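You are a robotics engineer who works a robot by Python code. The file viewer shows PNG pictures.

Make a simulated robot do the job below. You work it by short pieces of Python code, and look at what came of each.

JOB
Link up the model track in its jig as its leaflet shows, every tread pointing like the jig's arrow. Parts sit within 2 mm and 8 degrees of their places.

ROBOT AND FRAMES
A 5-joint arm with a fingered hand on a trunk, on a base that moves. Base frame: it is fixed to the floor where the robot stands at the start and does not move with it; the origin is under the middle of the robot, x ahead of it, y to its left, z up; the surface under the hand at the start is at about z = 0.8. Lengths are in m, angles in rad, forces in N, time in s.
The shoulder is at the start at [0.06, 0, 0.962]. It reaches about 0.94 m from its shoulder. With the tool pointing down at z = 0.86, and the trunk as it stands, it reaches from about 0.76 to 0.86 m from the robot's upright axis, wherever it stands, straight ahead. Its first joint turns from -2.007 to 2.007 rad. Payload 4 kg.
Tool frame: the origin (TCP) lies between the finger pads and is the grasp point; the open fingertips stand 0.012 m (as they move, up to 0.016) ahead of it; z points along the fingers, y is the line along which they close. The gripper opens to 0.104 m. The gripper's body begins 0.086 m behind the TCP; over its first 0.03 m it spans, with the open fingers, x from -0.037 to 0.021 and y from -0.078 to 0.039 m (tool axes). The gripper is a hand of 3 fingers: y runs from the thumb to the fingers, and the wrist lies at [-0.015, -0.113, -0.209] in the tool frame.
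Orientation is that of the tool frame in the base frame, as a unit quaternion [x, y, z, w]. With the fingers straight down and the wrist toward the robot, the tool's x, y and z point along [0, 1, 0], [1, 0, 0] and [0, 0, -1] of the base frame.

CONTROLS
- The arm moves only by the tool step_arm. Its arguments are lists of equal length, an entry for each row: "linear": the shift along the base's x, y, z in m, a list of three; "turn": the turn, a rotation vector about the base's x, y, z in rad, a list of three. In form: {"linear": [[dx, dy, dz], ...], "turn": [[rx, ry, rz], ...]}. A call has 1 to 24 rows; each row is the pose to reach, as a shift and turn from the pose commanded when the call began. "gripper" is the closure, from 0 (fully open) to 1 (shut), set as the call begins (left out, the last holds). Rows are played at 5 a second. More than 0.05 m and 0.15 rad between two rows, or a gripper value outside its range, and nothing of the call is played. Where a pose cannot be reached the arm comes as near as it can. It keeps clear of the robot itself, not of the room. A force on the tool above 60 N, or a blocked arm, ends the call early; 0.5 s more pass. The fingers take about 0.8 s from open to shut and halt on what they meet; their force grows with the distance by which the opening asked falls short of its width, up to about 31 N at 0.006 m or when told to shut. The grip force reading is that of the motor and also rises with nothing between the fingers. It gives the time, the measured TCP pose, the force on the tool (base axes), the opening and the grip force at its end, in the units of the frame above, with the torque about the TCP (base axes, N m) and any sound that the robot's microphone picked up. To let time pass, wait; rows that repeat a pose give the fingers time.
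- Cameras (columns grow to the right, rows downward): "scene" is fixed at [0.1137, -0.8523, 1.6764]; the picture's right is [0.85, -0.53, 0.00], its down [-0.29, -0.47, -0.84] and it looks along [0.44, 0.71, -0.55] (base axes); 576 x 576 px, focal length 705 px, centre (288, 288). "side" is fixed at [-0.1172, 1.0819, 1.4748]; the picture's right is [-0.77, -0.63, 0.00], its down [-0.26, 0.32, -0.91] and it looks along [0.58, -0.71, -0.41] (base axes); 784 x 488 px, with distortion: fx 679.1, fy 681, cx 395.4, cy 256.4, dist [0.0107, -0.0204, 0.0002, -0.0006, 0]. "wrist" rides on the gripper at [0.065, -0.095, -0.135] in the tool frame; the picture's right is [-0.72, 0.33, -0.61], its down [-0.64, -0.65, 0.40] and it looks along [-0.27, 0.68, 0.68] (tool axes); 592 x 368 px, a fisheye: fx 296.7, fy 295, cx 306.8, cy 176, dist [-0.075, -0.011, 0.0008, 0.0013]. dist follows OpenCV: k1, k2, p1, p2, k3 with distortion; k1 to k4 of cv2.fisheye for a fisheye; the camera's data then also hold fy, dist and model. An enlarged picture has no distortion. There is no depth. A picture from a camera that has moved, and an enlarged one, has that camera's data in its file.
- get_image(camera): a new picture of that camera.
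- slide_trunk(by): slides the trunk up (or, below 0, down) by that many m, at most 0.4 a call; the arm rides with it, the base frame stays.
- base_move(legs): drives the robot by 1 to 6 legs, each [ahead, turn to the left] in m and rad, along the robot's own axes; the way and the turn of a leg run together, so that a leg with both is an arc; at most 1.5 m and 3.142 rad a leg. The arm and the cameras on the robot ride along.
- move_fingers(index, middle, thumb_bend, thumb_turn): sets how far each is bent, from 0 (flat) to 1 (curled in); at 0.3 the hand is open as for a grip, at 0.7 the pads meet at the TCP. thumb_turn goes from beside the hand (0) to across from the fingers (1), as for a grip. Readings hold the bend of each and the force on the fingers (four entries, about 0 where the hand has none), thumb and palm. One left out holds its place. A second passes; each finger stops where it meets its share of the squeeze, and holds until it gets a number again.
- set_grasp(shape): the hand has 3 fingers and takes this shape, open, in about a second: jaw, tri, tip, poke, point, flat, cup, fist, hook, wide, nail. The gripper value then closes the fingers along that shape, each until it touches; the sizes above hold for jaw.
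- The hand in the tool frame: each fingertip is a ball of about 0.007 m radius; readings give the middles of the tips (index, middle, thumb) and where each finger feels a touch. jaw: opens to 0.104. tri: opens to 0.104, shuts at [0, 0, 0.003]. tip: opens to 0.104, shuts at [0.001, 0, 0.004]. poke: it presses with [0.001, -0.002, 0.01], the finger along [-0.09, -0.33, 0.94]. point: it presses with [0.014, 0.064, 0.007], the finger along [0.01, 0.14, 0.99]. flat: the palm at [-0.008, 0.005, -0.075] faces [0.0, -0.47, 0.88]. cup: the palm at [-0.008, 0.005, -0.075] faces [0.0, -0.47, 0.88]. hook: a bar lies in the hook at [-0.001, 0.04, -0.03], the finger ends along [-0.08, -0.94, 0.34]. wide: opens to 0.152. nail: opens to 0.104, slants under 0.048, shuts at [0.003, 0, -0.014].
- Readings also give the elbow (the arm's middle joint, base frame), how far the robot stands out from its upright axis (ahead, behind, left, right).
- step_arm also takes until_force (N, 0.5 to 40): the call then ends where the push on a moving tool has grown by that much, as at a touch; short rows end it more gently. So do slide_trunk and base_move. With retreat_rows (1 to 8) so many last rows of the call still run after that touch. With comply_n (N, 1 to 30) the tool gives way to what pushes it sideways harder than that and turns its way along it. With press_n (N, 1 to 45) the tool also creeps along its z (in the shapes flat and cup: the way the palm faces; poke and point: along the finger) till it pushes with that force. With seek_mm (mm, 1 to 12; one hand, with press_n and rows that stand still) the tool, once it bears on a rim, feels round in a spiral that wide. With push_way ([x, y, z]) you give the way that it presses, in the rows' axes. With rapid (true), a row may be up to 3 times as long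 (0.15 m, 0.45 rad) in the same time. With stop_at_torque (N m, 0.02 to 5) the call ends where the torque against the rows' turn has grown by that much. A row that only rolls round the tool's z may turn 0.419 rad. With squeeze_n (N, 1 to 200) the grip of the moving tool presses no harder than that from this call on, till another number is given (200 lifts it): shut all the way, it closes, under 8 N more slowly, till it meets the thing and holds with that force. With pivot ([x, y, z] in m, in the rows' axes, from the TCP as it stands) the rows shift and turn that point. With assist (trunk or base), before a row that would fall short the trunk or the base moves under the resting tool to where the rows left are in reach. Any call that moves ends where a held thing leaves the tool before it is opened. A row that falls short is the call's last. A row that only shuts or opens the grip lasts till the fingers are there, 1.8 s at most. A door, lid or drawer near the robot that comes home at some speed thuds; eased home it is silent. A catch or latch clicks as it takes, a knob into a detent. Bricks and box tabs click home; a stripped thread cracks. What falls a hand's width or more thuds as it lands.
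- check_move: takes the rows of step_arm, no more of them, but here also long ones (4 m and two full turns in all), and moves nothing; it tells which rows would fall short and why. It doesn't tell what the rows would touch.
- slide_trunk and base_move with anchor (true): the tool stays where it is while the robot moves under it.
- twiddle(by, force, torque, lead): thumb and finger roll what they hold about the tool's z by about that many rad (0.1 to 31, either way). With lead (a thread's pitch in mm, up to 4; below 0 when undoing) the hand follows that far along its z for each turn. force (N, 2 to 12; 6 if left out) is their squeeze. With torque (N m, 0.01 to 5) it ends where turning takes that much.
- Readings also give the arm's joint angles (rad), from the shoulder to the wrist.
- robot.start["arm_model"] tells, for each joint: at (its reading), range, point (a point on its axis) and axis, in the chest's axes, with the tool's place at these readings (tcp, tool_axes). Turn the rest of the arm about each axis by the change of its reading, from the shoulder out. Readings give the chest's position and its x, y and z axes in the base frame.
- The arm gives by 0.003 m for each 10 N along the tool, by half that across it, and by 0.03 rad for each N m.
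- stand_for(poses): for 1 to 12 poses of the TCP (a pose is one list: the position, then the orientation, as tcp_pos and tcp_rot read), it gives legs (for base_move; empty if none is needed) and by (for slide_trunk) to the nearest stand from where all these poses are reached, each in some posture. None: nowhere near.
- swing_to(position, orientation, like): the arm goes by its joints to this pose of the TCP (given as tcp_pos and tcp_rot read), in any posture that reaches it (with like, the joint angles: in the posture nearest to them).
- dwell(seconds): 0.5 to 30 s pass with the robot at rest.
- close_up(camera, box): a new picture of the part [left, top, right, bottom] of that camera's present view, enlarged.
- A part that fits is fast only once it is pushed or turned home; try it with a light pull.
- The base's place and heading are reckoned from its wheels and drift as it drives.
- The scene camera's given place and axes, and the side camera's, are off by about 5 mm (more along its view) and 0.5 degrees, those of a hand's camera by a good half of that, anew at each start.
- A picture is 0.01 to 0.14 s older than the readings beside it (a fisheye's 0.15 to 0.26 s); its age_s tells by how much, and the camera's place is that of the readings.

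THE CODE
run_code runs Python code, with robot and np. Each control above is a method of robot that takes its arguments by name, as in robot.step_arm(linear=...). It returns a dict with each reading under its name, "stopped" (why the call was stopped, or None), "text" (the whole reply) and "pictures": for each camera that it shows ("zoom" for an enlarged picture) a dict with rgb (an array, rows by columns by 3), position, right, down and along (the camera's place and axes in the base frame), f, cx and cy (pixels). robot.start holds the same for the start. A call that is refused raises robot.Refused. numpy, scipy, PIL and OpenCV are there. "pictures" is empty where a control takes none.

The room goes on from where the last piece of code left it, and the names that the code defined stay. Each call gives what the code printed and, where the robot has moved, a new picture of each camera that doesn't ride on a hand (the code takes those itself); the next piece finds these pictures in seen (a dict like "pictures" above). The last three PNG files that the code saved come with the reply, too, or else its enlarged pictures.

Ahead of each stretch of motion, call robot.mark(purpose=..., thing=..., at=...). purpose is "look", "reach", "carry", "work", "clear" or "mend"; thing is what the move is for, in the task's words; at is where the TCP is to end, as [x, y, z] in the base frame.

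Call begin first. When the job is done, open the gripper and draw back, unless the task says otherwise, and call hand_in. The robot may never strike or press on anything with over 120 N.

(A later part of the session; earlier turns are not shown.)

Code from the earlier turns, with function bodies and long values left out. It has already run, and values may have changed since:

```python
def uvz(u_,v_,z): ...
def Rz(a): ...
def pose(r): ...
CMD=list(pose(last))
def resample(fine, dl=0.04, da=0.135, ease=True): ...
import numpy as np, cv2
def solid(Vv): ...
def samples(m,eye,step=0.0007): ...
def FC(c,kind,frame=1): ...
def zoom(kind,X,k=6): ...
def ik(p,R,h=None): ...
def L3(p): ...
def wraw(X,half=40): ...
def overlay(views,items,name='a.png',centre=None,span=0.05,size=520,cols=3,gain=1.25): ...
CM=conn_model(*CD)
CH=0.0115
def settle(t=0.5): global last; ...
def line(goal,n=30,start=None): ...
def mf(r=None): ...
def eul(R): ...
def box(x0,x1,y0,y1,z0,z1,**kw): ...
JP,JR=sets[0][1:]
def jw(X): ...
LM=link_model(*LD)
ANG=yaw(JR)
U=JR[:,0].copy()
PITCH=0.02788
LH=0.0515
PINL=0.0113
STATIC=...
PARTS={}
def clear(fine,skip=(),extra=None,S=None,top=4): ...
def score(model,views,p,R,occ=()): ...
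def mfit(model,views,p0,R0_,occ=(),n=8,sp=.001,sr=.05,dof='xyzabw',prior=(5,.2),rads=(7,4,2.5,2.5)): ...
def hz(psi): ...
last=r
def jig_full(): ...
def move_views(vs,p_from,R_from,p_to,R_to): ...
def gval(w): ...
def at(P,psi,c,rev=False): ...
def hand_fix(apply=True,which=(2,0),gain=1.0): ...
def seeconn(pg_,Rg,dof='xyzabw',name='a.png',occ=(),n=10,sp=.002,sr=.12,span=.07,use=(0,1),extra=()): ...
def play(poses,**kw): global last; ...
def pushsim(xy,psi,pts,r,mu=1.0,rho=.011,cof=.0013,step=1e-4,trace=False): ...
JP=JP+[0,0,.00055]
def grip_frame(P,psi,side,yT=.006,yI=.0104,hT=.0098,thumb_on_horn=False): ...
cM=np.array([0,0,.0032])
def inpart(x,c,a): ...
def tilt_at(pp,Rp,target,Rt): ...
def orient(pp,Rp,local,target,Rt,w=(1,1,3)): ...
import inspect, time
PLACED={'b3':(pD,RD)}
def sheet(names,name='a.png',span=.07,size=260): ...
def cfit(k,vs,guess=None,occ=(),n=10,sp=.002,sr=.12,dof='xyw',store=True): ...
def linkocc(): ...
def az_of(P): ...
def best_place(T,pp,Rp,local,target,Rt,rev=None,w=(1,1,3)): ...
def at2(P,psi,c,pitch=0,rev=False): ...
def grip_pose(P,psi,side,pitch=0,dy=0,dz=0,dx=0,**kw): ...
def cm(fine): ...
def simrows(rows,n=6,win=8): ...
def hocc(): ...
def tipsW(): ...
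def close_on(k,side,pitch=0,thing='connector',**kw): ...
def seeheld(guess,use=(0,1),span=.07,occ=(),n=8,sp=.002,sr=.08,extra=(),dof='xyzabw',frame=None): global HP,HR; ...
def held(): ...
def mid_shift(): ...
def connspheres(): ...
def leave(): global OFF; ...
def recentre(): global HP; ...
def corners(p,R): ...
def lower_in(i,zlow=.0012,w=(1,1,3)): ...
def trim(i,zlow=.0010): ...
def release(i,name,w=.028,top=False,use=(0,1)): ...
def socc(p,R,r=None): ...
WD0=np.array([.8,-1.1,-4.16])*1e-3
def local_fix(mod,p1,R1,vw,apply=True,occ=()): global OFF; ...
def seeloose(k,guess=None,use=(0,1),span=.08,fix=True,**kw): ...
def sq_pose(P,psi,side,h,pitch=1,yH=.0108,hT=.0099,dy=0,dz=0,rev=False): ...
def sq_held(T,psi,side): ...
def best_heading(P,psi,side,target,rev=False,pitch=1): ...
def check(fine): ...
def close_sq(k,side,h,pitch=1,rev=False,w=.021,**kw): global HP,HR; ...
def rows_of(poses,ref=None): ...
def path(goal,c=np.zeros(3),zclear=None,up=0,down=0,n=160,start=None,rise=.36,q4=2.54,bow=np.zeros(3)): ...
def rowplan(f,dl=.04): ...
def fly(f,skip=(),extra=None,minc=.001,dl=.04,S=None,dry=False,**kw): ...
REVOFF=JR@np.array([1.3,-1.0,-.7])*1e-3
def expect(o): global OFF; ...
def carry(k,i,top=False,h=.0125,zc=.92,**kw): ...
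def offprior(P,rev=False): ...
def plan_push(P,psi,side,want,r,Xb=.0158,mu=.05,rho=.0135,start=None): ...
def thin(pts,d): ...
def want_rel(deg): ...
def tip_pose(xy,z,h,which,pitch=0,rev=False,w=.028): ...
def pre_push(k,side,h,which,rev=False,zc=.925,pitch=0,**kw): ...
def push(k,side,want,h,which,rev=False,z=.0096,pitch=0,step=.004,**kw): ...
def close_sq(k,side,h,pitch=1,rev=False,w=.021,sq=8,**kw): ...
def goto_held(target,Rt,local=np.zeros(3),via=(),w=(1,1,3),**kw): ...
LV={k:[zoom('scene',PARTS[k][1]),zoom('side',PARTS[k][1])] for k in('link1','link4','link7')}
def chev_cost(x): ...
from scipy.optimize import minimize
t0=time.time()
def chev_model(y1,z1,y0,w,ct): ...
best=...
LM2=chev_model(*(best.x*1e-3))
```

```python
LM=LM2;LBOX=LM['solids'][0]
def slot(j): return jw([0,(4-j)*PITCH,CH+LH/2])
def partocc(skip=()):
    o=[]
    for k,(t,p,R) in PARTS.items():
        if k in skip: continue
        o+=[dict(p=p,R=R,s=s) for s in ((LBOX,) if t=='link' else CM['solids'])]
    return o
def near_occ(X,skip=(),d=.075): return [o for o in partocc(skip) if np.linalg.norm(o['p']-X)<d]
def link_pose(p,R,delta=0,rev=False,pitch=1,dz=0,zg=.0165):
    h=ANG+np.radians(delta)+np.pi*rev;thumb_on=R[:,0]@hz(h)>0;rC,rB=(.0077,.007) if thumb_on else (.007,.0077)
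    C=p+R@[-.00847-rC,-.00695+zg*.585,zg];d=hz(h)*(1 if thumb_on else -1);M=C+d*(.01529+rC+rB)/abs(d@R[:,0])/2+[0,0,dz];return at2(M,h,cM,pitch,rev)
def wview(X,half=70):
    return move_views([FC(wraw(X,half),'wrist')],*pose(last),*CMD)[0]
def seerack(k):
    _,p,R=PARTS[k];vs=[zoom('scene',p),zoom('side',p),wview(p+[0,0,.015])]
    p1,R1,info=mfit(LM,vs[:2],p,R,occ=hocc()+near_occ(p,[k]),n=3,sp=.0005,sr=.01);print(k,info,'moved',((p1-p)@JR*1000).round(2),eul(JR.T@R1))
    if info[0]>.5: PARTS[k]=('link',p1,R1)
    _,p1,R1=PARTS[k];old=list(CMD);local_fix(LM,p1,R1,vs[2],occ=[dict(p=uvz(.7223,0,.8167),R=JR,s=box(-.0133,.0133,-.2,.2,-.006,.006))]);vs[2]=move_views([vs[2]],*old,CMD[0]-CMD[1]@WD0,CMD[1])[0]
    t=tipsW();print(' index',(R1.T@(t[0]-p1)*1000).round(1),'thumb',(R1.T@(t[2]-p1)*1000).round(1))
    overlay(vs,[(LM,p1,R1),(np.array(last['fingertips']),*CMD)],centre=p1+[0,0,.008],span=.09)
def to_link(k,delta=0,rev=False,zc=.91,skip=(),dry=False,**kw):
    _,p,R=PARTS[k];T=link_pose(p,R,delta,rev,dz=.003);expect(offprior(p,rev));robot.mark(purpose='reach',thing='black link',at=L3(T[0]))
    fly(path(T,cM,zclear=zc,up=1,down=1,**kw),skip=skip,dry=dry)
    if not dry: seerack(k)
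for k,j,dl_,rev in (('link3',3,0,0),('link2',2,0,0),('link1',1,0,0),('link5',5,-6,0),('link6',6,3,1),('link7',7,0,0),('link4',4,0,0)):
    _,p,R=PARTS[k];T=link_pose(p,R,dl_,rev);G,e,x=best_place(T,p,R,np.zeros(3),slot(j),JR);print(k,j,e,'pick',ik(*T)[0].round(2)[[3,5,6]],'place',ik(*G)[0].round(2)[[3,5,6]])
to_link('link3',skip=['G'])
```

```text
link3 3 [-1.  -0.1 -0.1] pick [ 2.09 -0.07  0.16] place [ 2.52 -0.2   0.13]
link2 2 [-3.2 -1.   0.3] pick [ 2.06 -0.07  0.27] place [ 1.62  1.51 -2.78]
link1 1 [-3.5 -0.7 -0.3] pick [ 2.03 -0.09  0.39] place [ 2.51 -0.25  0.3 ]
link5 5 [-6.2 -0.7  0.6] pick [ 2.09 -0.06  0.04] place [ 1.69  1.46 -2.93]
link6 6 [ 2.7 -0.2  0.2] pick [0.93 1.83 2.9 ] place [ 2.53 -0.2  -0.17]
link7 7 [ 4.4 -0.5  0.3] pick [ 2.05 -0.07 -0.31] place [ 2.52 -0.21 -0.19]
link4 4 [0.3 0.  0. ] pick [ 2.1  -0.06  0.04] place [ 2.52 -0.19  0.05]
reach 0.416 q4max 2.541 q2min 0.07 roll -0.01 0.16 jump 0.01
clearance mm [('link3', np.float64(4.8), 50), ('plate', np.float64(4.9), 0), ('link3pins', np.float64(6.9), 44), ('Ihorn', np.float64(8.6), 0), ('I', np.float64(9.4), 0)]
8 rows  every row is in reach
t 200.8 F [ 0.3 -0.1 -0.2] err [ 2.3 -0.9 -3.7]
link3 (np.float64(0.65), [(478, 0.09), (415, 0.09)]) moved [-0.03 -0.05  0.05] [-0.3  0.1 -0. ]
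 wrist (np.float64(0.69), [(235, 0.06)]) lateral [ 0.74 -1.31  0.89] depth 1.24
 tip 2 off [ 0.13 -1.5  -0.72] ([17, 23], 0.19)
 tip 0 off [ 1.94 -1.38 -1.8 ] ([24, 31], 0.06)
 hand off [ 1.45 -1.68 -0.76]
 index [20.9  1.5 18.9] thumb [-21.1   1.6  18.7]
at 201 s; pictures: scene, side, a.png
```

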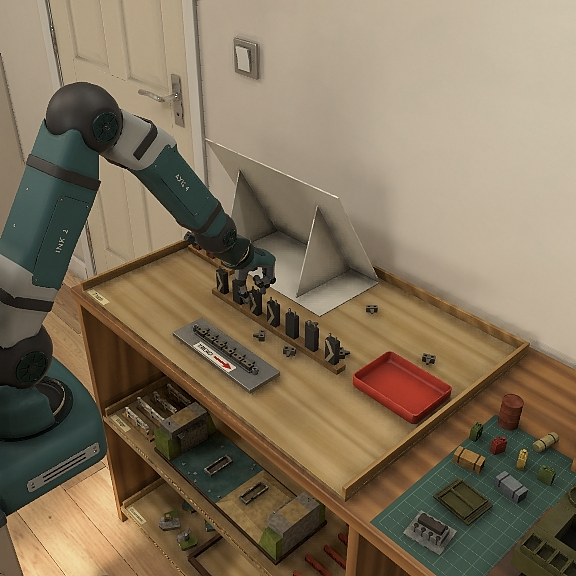

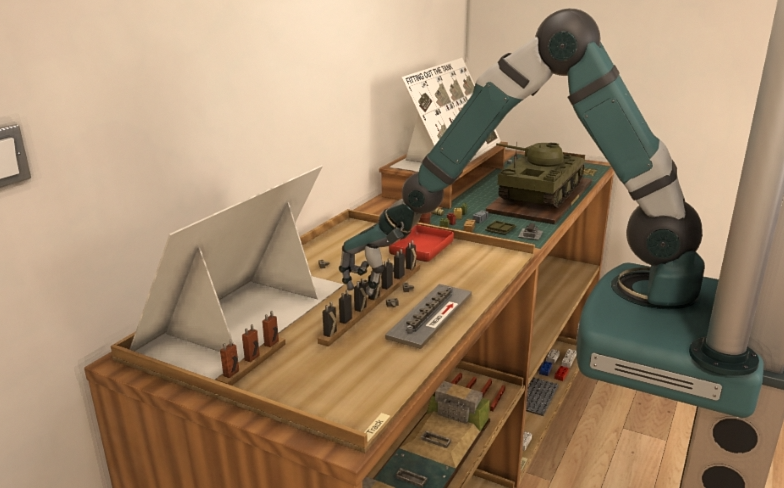

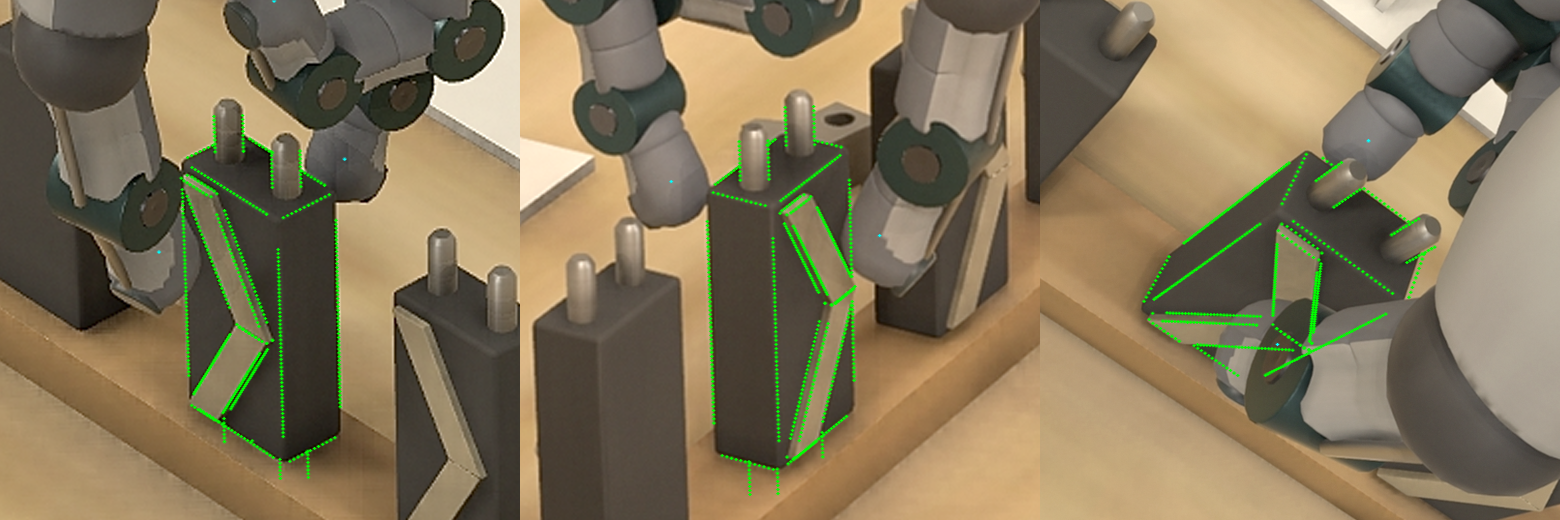

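```python
def seelink(guess,skip=(),n=5,sp=.001,sr=.03,use=(0,1),extra=(),store=True,span=.10):
    global HP,HR
    P,R=guess;vs=[zoom('scene',P),zoom('side',P),wview(P+[0,0,.0])];vs[2]=move_views([vs[2]],*CMD,CMD[0]-CMD[1]@WD0,CMD[1])[0]
    oc=hocc()+near_occ(P,skip)+[dict(p=uvz(.7223,0,.8167),R=JR,s=box(-.0133,.0133,-.2,.2,-.006,.006))]
    p1,R1,info=mfit(LM,[vs[i] for i in use],P,R,occ=oc,n=n,sp=sp,sr=sr,rads=(12,7,4,2.5),prior=(8,.5))
    t=tipsW();print('link',info,'jig',((p1-JP)@JR*1000).round(2),'ypr',eul(JR.T@R1),'\n index',(R1.T@(t[0]-p1)*1000).round(1),'thumb',(R1.T@(t[2]-p1)*1000).round(1))
    overlay(vs,[(LM,p1,R1),(np.array(last['fingertips']),*CMD)]+list(extra),centre=P,span=span)
    if store: HP,HR=CMD[1].T@(p1-CMD[0]),CMD[1].T@R1
    return p1,R1
def grab_link(k,delta=0,rev=False,sq=8):
    _,p,R=PARTS[k];T=link_pose(p,R,delta,rev);robot.mark(purpose='reach',thing='black link',at=L3(T[0]))
    play([T],gripper=gval(.023));play([T],gripper=1.0,squeeze_n=sq);settle()
    print('t',last['clock'],'F',mf().round(1),'grip',last['grasp_force'],last['grip_width'],last['fingertips'][0],last['fingertips'][2],last['touch'])
    p1,R1=seelink((p,R),skip=[k]);print(' moved',((p1-p)@JR*1000).round(2))
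grab_link('link3')
```

```text
t 203.1 F [ 0.3  0.  -0.2] grip 8.1 0.0138 [0.0005, 0.0094, 0.0039] [-0.0002, -0.0137, 0.0028] [[0.0009, 0.0068, 0.004], None, [-0.0005, -0.0091, 0.0021]]
link (np.float64(0.64), [(351, 0.06), (344, 0.13)]) jig [128.14  55.15  26.19] ypr [ 0.6 -2.1  0.6] 
 index [10.4  3.1 15. ] thumb [-12.7   2.5  16.5]
 moved [-1.54  0.34  0.59]
at 203 s; pictures: scene, side, a.png
```

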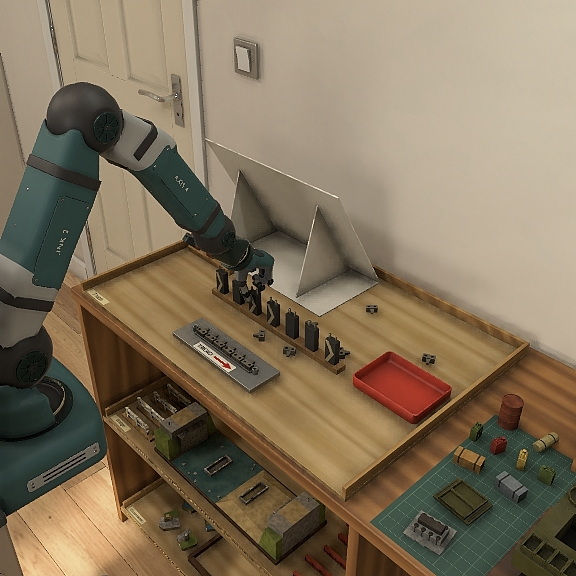

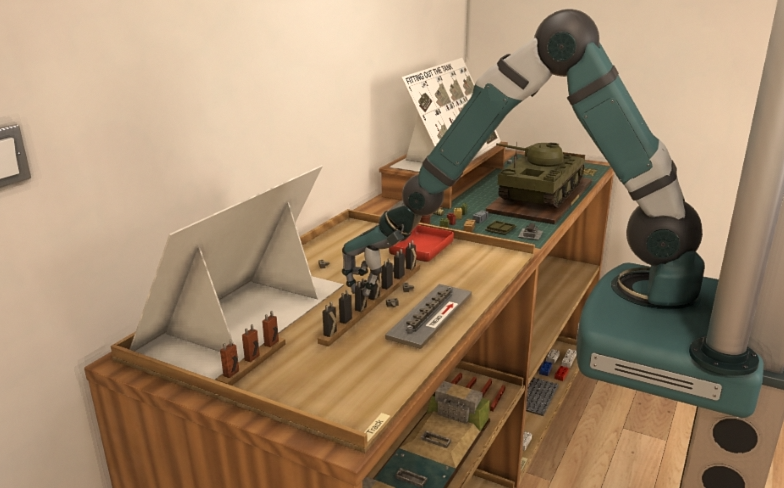

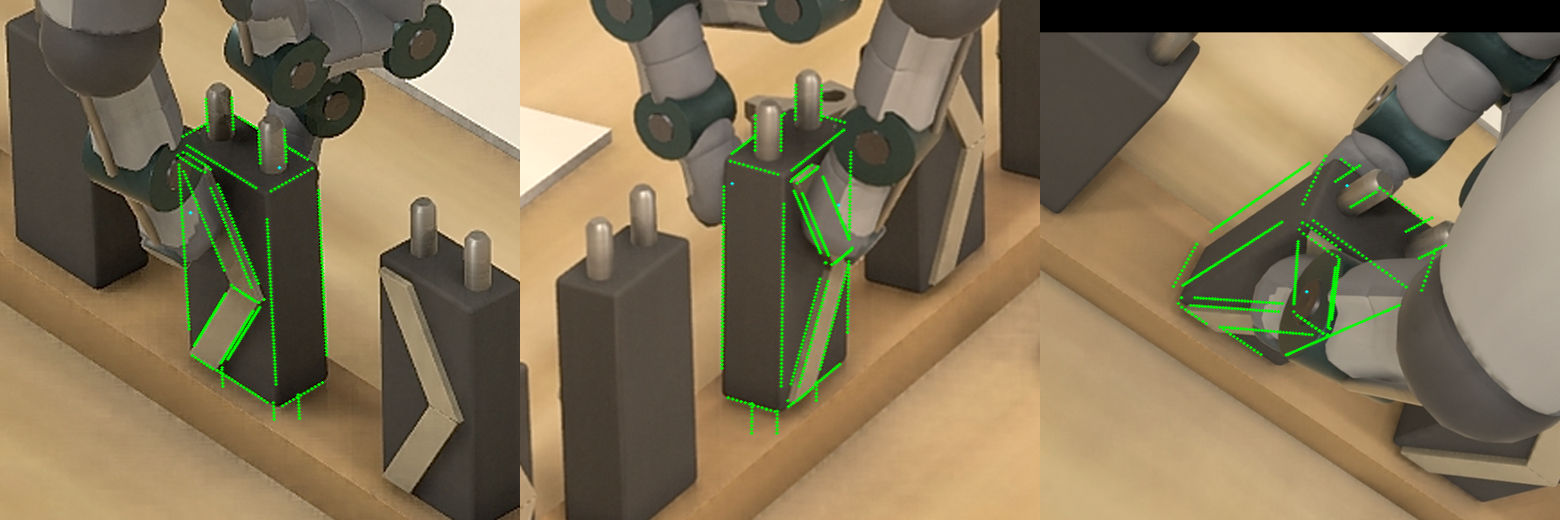

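```python
def linkspheres():
    S=[]
    for z in np.linspace(-.0195,.0195,7):
        for y in (-.0062,0,.0062): S.append(np.r_[HP+HR@[0,y,z],.0067])
    for z in (-1,1):
        for y in (-1,1):
            S.append(np.r_[HP+HR@[0,y*.00753,z*.0346],.0024])
            for x in (-1,1): S.append(np.r_[HP+HR@[x*.0058,y*.0119,z*.0247],.001])
    return np.array(S)
TIP=np.array([0,0,-LH/2-PINL])
def holes(j,dz=0): return jw([0,(4-j)*PITCH,CH+dz])
def carry_link(k,j,off=(0,0),h=.005,lift=.036,dry=False,wts=(1,1,2),**kw):
    leave();PARTS.pop(k,None)
    G,e,x=best_place(CMD,*held(),TIP,holes(j,h)+JR@np.r_[off,0],JR,w=wts);print('rest error',e,x)
    if abs(x[1])>1.5: expect(REVOFF)
    up=(CMD[0]+[0,0,.014],CMD[1]);c=HP+HR@TIP;zc=(CMD[0]+CMD[1]@c)[2]+lift
    f=line(up,20)+path(G,c,zclear=zc,up=0,down=1,start=up,rise=.25,**kw)[1:]
    robot.mark(purpose='carry',thing='black link',at=L3(G[0]))
    rows,rapid=rowplan(f[19:],.035,start=up,nmax=22);rows=[(CMD[0]+[0,0,.005],CMD[1]),up]+rows
    ok=check(f);sim=simrows(rows);c_=clear(sim[14:],extra=linkspheres(),top=5);lin,trn=rows_of(rows);t=robot.check_move(linear=lin,turn=trn)['text'].split('\n')[0];print(len(rows),rapid,t)
    if dry: return
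    assert ok and c_>.0005 and 'every row' in t
    play(rows,**(dict(rapid=True) if rapid else {}));settle();print('t',last['clock'],'F',mf().round(1),last['grasp_force'],last['fingertips'][0],last['fingertips'][2])
def rowplan(f,dl=.04,start=None,nmax=24):
    for da in (.135,.145,.16,.18,.2,.22,.25):
        rows=resample(f,dl,da)
        if len(rows)<=nmax: break
    return rows,da>.146
def pins(p,R,j):
    o=[((p+R@[0,y,-LH/2-PINL]-holes(j)-JR@[0,y,0])@JR*1000).round(2).tolist() for y in(.00753,-.00753)];print('pin tips off (left, right)',o);return np.array(o)
carry_link('link3',3)
p_,R_=seelink(held(),n=8,sp=.0015);_=pins(p_,R_,3)
```

```text
rest error [-0.2 -0.  -0. ] [2.51 0.15]
reach 0.413 q4max 2.483 q2min 0.09 roll 0.15 0.16 jump 0.0
clearance mm [('rack', np.float64(2.1), 0), ('L', np.float64(5.0), 42), ('D', np.float64(5.1), 42), ('Lhorn', np.float64(9.9), 42), ('Dhorn', np.float64(10.0), 42)]
8 False every row is in reach
t 205.7 F [-0.  -0.  -0.4] 7.8 [0.0005, 0.0094, 0.0039] [0.0, -0.0143, 0.0022]
link (np.float64(0.63), [(378, 0.07), (388, 0.16)]) jig [ 1.66 27.7  53.78] ypr [-0.2  0.7 -0.1] 
 index [ 8.5  3.4 14.9] thumb [-15.2   3.   16.7]
pin tips off (left, right) [[1.23, -0.23, 5.21], [1.19, -0.23, 5.24]]
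at 206 s; pictures: scene, side, a.png
```

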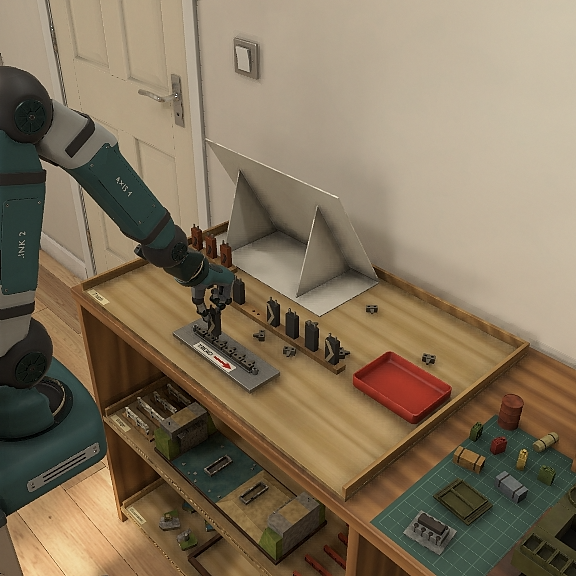

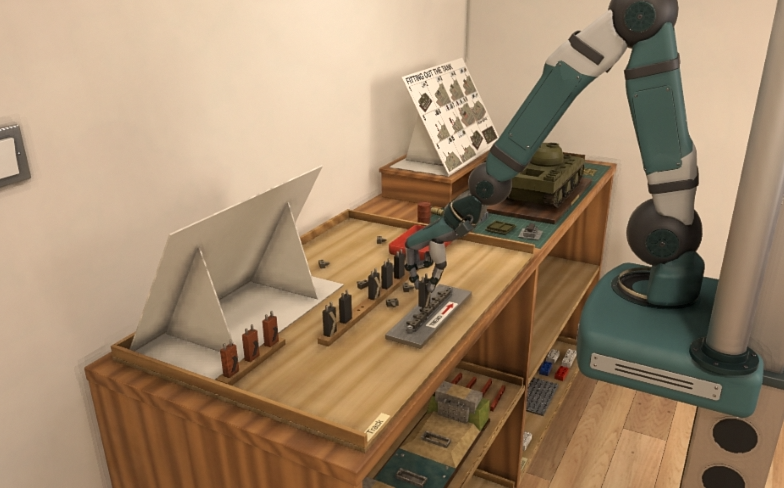

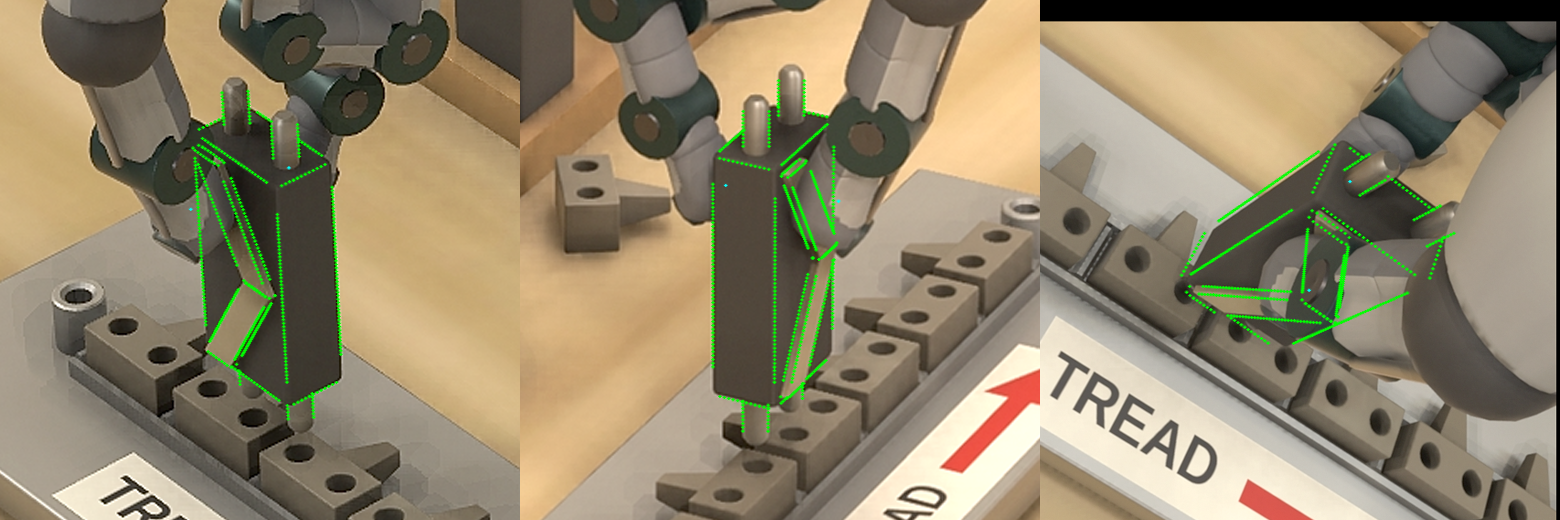

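```python
HOLE=.0065
def hole_target(j):
    H=[]
    for i,s in ((j-1,-1),(j,1)):
        if 1<=i<=6: p,R=PLACED['b%d'%i];H.append(p+R@[0,s*HOLE,CH/2])
        else: H.append(jw([0,np.sign(3.5-i)*.0911,CH]))
    m=(H[0]+H[1])/2;m[2]=JP[2]+CH;d=(H[0]-H[1])@JR;return m,JR@Rz(-np.arctan2(d[0],d[1]))
def insert_link(j,end=-.0109,straighten=0.,wts=(1,1,2),first=.0025):
    m,Rt=hole_target(j);G,e,x=best_place(CMD,*held(),TIP,m,Rt,w=wts);print('rest',e,x)
    ax=(G[1]@HR)[:,2];lean=np.r_[ax[:2],0]*(-HP-HR@TIP)@np.zeros(3) if 0 else np.r_[ax[:2],0]*.0535
    rows=[(G[0]+[0,0,d]-lean*straighten*np.clip((-d-.004)/.0065,0,1),G[1]) for d in (first,-.001,-.004,-.0075,end)]
    robot.mark(purpose='carry',thing='black link',at=L3(rows[-1][0]))
    r=play(rows,until_force=5);settle();print('t',last['clock'],'F',mf().round(1),last['grasp_force'])
    p,R=seelink((slot(j),JR) if r['stopped'] is None else held(),n=6);print('off',((p-slot(j))@JR*1000).round(2));return p,R
p_,R_=insert_link(3)
```

```text
rest [0.7 0.1 0.1] [2.5  0.16]
t 207.7 F [ 0.3 -0.1  0.2] 7.9
link (np.float64(0.62), [(376, 0.08), (358, 0.16)]) jig [ 0.79 26.65 37.69] ypr [-1.1 -0.1  0.9] 
 index [ 8.2  3.8 14.9] thumb [-15.5   3.4  16.7]
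off [ 0.79 -1.23  0.44]
at 208 s; pictures: scene, side, a.png
```

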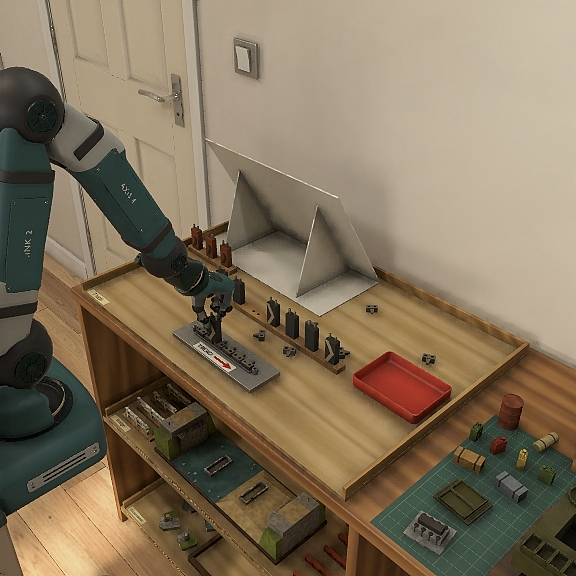

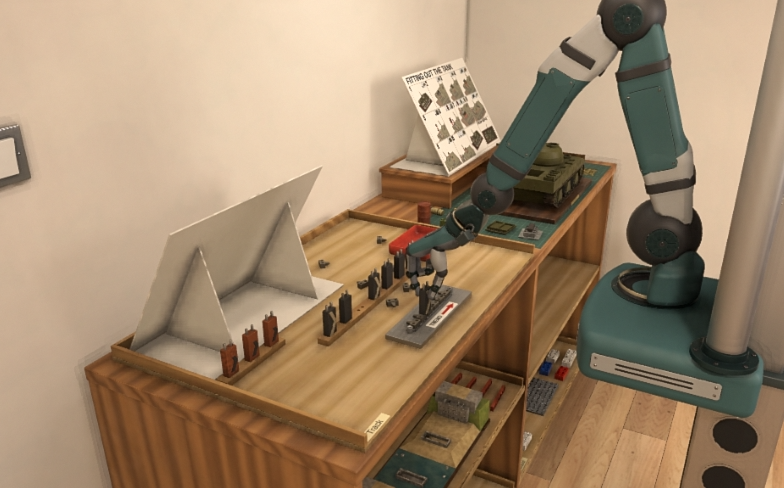

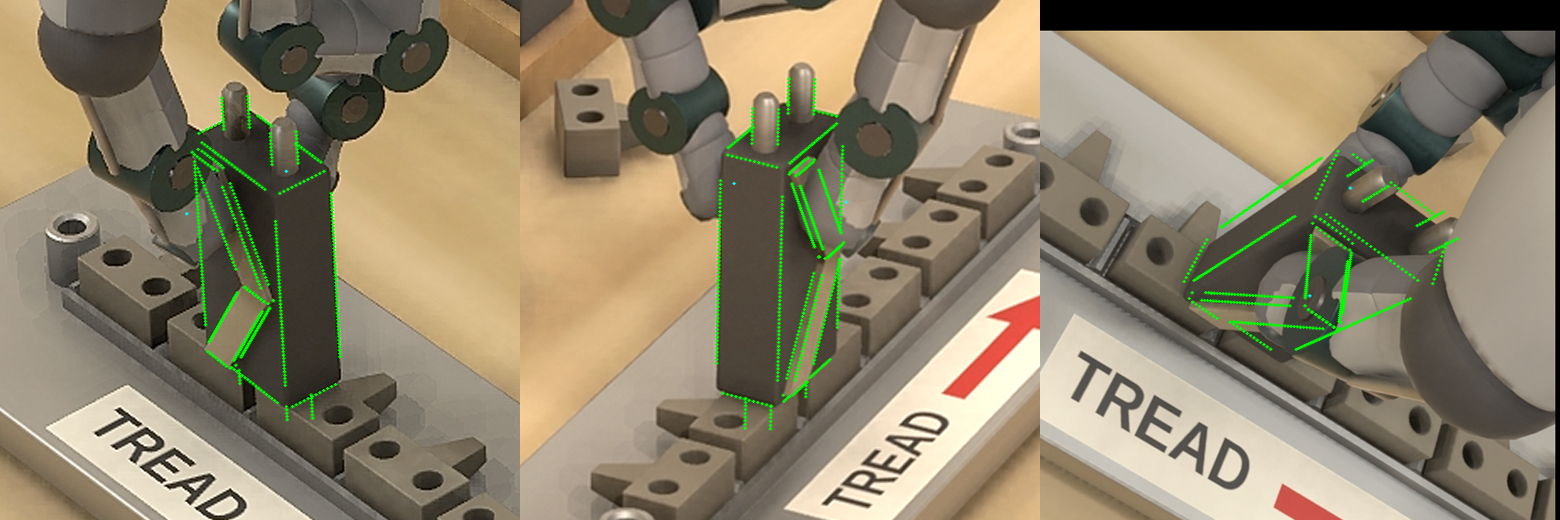

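```python
def release_link(j,w=.028):
    robot.mark(purpose='clear',thing='black link',at=L3(CMD[0]))
    play([tuple(CMD)],gripper=gval(w));settle();print('F',mf().round(1))
    p,R=seelink((slot(j),JR),n=5,store=False);print('off',((p-slot(j))@JR*1000).round(2));PARTS['s%d'%j]=('link',p,R);PLACED['s%d'%j]=(p,R)
release_link(3)
```

```text
F [ 0.2 -0.2  0.3]
link (np.float64(0.65), [(445, 0.06), (443, 0.13)]) jig [ 0.91 27.32 37.53] ypr [-1.1  0.  -0.1] 
 index [20.   2.6 14.8] thumb [-24.    3.3  16.1]
off [ 0.91 -0.56  0.28]
at 210 s; pictures: scene, side, a.png
```

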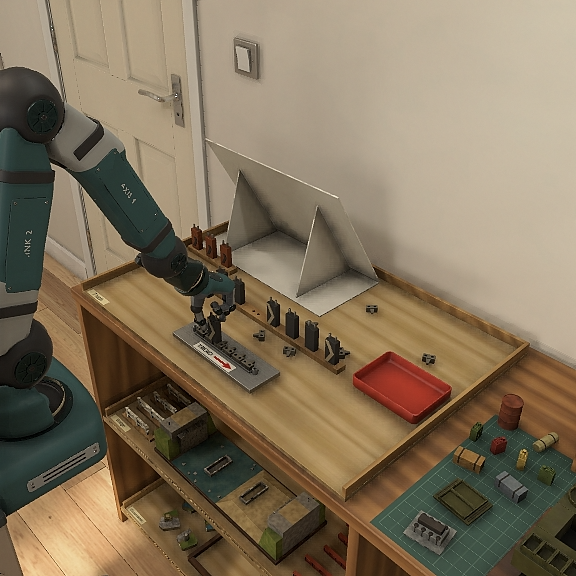

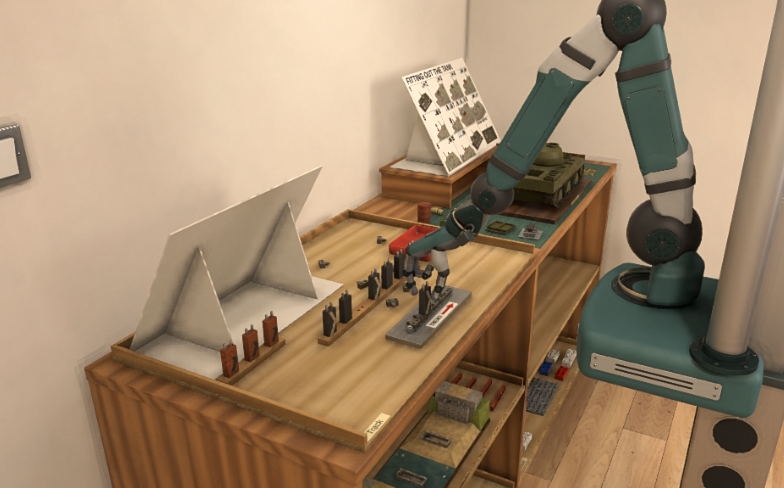

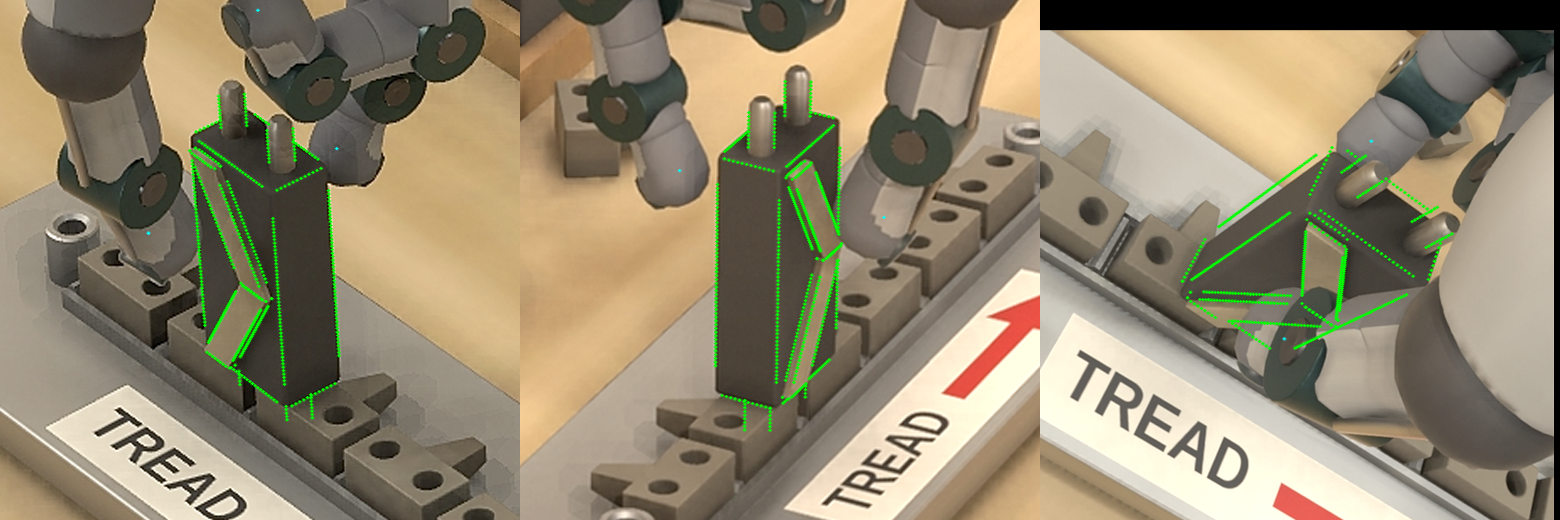

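```python
JIGOFF=JR@np.array([1.2,0,-.5])*1e-3;REVOFF=JR@np.array([2.,-.8,-.65])*1e-3
def offprior(P,rev=False):
    s=np.clip((P@U-.593)/.36,0,1.1);return JR@np.array([1.2-1.3*s*s,3*s*s,-.5])*1e-3+(REVOFF-JIGOFF if rev else 0)
def carry_link(k,j,off=(0,0),h=.005,lift=.036,dry=False,wts=(1,1,2),minc=.0005,**kw):
    PARTS.pop(k,None)
    G,e,x=best_place(CMD,*held(),TIP,holes(j,h)+JR@np.r_[off,0],JR,w=wts);print('rest error',e,x)
    expect(REVOFF if abs(x[1])>1.5 else JIGOFF)
    up=(CMD[0]+[0,0,.014],CMD[1]);c=HP+HR@TIP;zc=(CMD[0]+CMD[1]@c)[2]+lift
    f=line(up,20)+path(G,c,zclear=zc,up=0,down=1,start=up,rise=.25,**kw)[1:]
    robot.mark(purpose='carry',thing='black link',at=L3(G[0]))
    rows,rapid=rowplan(f[19:],.035,start=up,nmax=22);rows=[(CMD[0]+[0,0,.005],CMD[1]),up]+rows
    ok=check(f);sim=simrows(rows);c_=clear(sim[16:],extra=linkspheres(),top=6);lin,trn=rows_of(rows);t=robot.check_move(linear=lin,turn=trn)['text'].split('\n')[0];print(len(rows),rapid,t)
    if dry: return rows
    assert ok and c_>minc and 'every row' in t
    play(rows,**(dict(rapid=True) if rapid else {}));settle();print('t',last['clock'],'F',mf().round(1),last['grasp_force'],last['fingertips'][0],last['fingertips'][2])
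to_link('link2',zc=.918)
```

```text
reach 0.424 q4max 2.502 q2min 0.06 roll 0.17 0.27 jump 0.01
clearance mm [('s3pins', np.float64(4.0), 0), ('s3', np.float64(6.4), 6), ('link2', np.float64(6.9), 44), ('link2pins', np.float64(9.7), 50), ('L', np.float64(36.3), 0)]
7 rows  every row is in reach
t 211.9 F [ 0.2 -0.5 -0. ] err [ 1.9  1.8 -2.4]
link2 (np.float64(0.66), [(235, 0.05), (284, 0.1)]) moved [ 0.06  0.04 -0.02] [179.9  -0.1   0.1]
 wrist (np.float64(0.61), [(159, 0.06)]) lateral [-0.38  1.46 -0.57] depth -1.83
 tip 2 off [-0.29 -0.25 -0.3 ] ([19, 25], 0.08)
 tip 0 off [ 0.39  0.45 -1.25] ([33, 25], 0.15)
 hand off [-0.12  1.02 -0.84]
 index [-21.6   1.2  18.2] thumb [22.4  1.2 18.4]
at 212 s; pictures: scene, side, a.png
```

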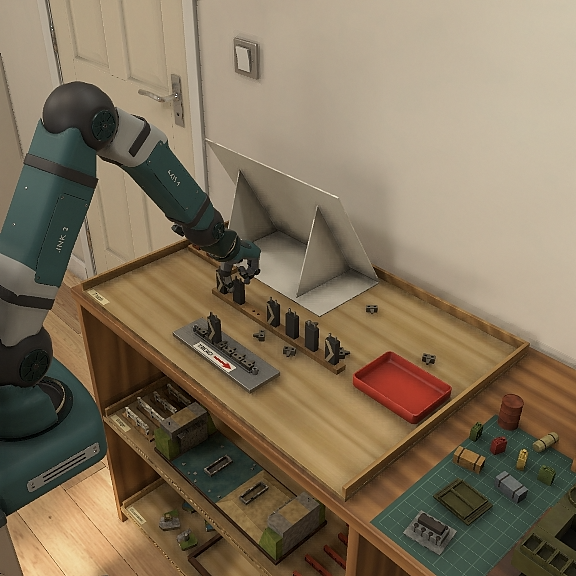

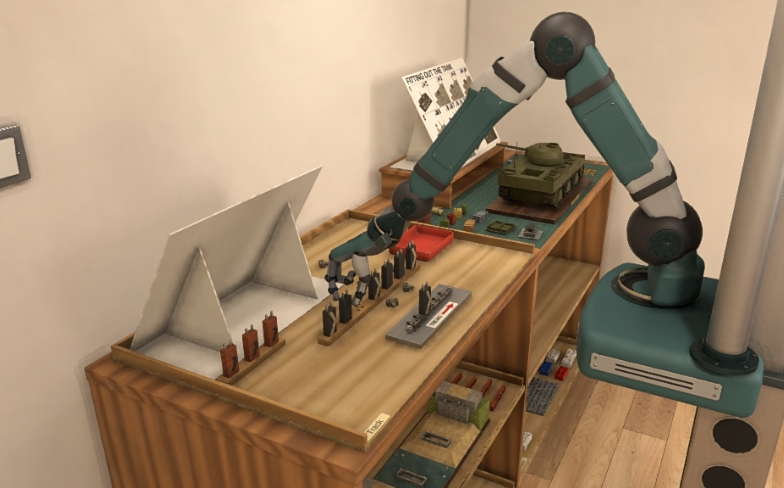

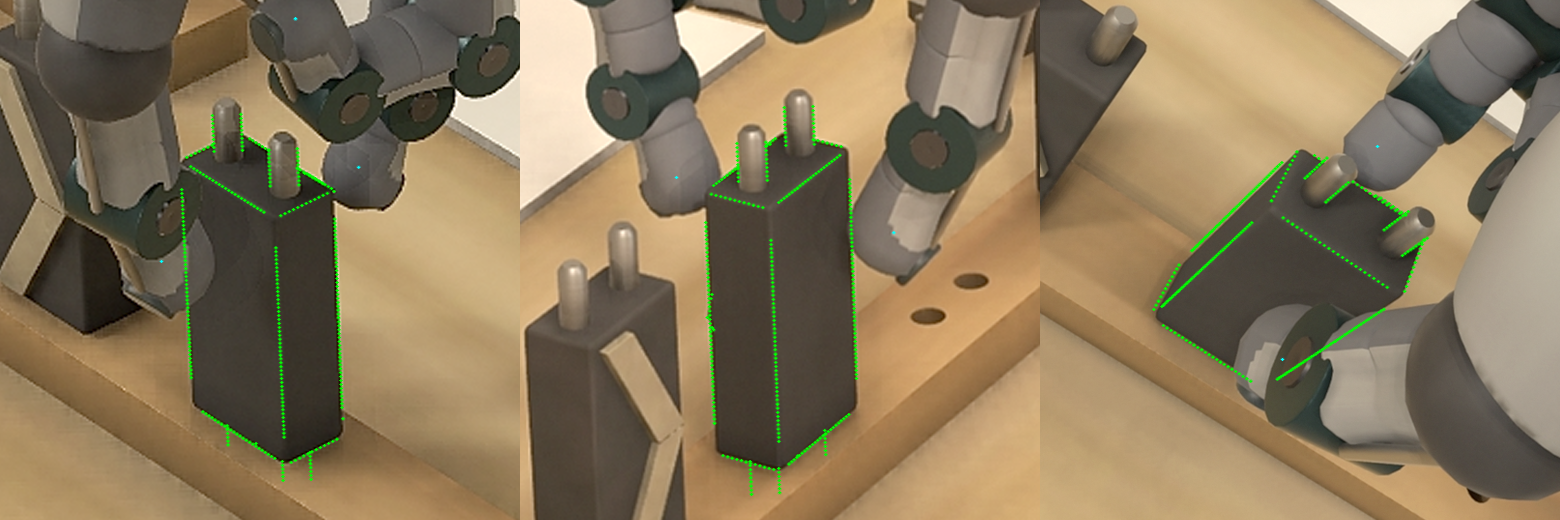

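```python
grab_link('link2')
rows=carry_link('link2',2,off=(0,.004),dry=True,lift=.04,bow=-.01*U)
```

```text
t 214.3 F [ 0.3 -0.1  0.2] grip 7.9 0.014 [0.0013, 0.0123, 0.0045] [0.0001, -0.014, 0.0028] [[0.0008, 0.0065, 0.0043], None, [0.0002, -0.0081, 0.0027]]
link (np.float64(0.72), [(223, 0.06), (237, 0.12)]) jig [129.18 109.41  25.77] ypr [-179.3   -0.1    0.6] 
 index [-13.4   1.2  15.4] thumb [13.   2.4 16.4]
 moved [-0.58 -0.3   0.21]
rest error [-3.6 -1.2  1. ] [ 3.82 -2.75]
reach 0.537 q4max 2.058 q2min 0.41 roll -2.75 0.26 jump 0.14
clearance mm [('J', np.float64(4.5), 130), ('rack', np.float64(4.9), 0), ('L', np.float64(5.6), 130), ('s3', np.float64(7.1), 130), ('Jhorn', np.float64(9.2), 130), ('s3pins', np.float64(10.6), 130)]
23 True every row is in reach
at 214 s; pictures: scene, side, a.png
```

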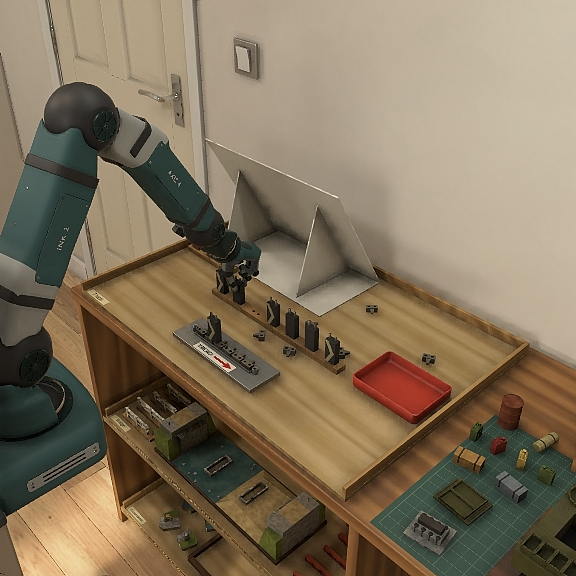

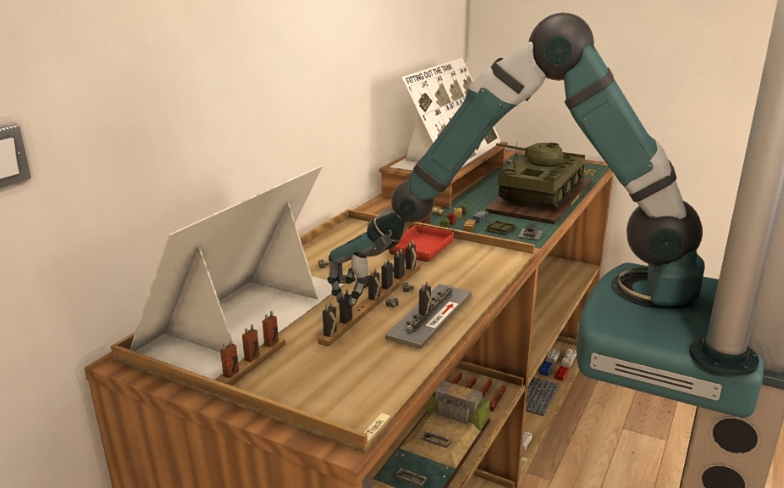

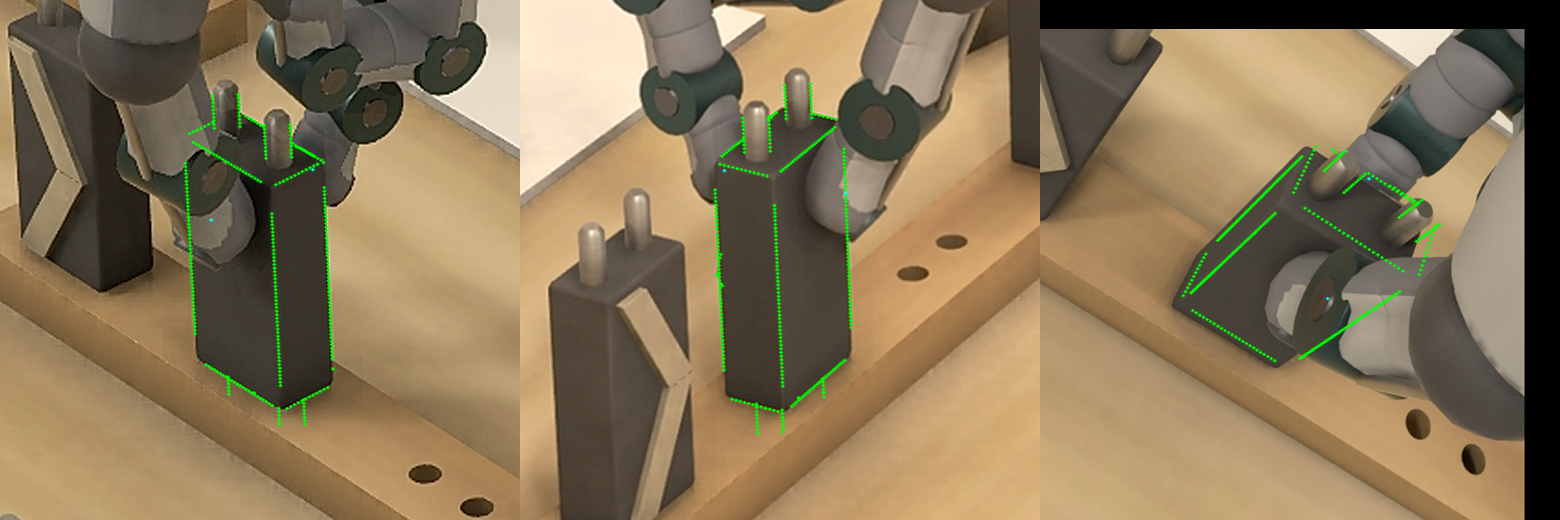

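```python
c_=clear(simrows(rows),skip=[k for k in list(PARTS)+list(STATIC) if not k.startswith('link')],extra=linkspheres());assert c_>.012
carry_link('link2',2,off=(0,.003),lift=.04,bow=-.01*U,h=.006)
p_,R_=seelink(held(),n=10,sp=.0015);_=pins(p_,R_,2)
```

```text
clearance mm [('link1pins', np.float64(23.3), 48), ('link1', np.float64(28.3), 50), ('link4', np.float64(68.9), 0), ('link4pins', np.float64(69.4), 0)]
rest error [-3.5 -1.2  0.9] [ 3.82 -2.76]
reach 0.536 q4max 2.058 q2min 0.41 roll -2.76 0.26 jump 0.14
clearance mm [('rack', np.float64(4.9), 0), ('J', np.float64(5.5), 130), ('s3', np.float64(6.1), 130), ('L', np.float64(6.5), 130), ('s3pins', np.float64(9.6), 130), ('Jhorn', np.float64(10.0), 130)]
23 True every row is in reach
t 219.9 F [ 0.6 -0.4 -0.2] 8.0 [0.0013, 0.0123, 0.0045] [0.0001, -0.014, 0.0028]
link (np.float64(0.62), [(319, 0.07), (334, 0.11)]) jig [-2.41 61.04 53.55] ypr [ 1.2 -1.7 -3.5] 
 index [-11.6   1.2  16.4] thumb [14.8  2.2 17.2]
pin tips off (left, right) [[-1.43, 3.05, 4.63], [-1.13, 3.08, 5.54]]
at 220 s; pictures: scene, side, a.png
```

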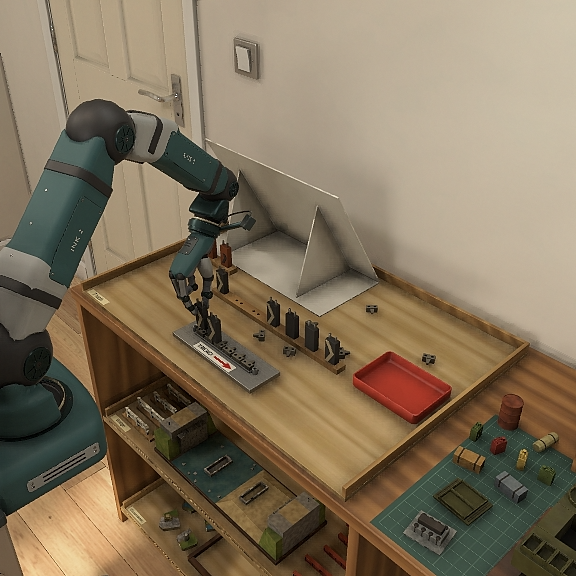

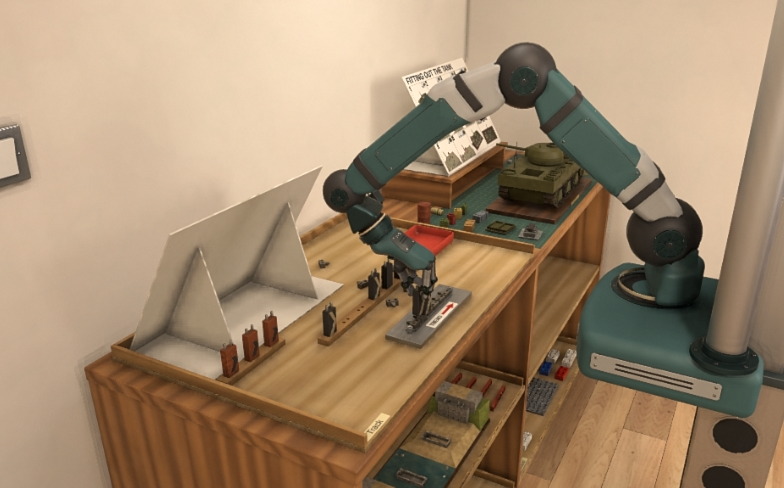

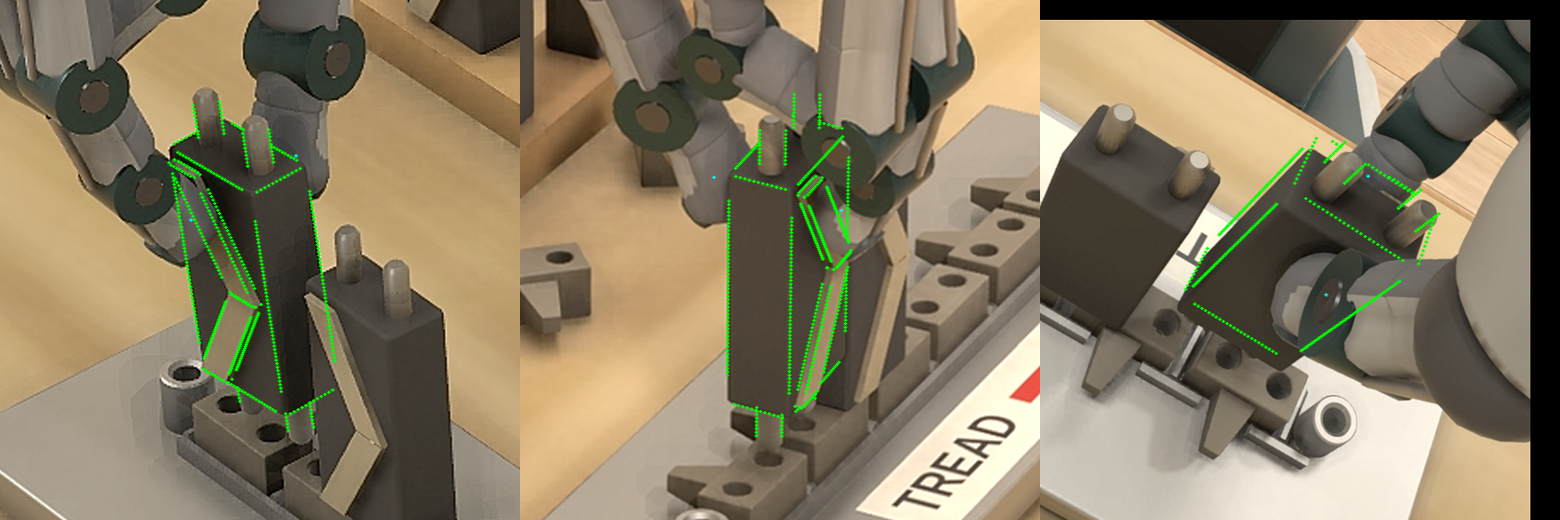

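```python
def align_link(j,h=.002,wts=(1,1,2)):
    m,Rt=hole_target(j);robot.mark(purpose='carry',thing='black link',at=L3(m+[0,0,.055]))
    goto_held(m+[0,0,h],Rt,TIP,w=wts);p,R=seelink(held(),n=5);e=(p+R@TIP-m)@JR*1000;print('tips off',e.round(2));return e
e=align_link(2)
if abs(e[:2]).max()<1.6: p_,R_=insert_link(2,straighten=.8,first=.001)
```

```text
rest [-2.3 -0.7  0.6] F [-0.1  0.2 -0.1] 8.1
link (np.float64(0.63), [(287, 0.08), (331, 0.12)]) jig [ 0.22 56.99 51.37] ypr [ 0.1 -1.6 -2.6] 
 index [-11.7   0.7  15.8] thumb [15.   2.  17.4]
tips off [ 0.87 -0.21  2.87]
rest [-1.2 -0.3  0.3] [ 3.85 -2.84]
stopped: stopped in row 4: the force on the tool changed by as much as was asked; the commanded pose now lies on the row's line, as far along as the tool got
t 222.8 F [-0.2 -0.   0. ] 7.7
link (np.float64(0.61), [(312, 0.09), (296, 0.14)]) jig [ 0.62 55.97 49.86] ypr [ 4.6 -0.1  0.2] 
 index [-11.1   2.9  15.7] thumb [12.8  3.8 15.4]
off [ 0.62  0.21 12.61]
at 223 s; pictures: scene, side, a.png
```

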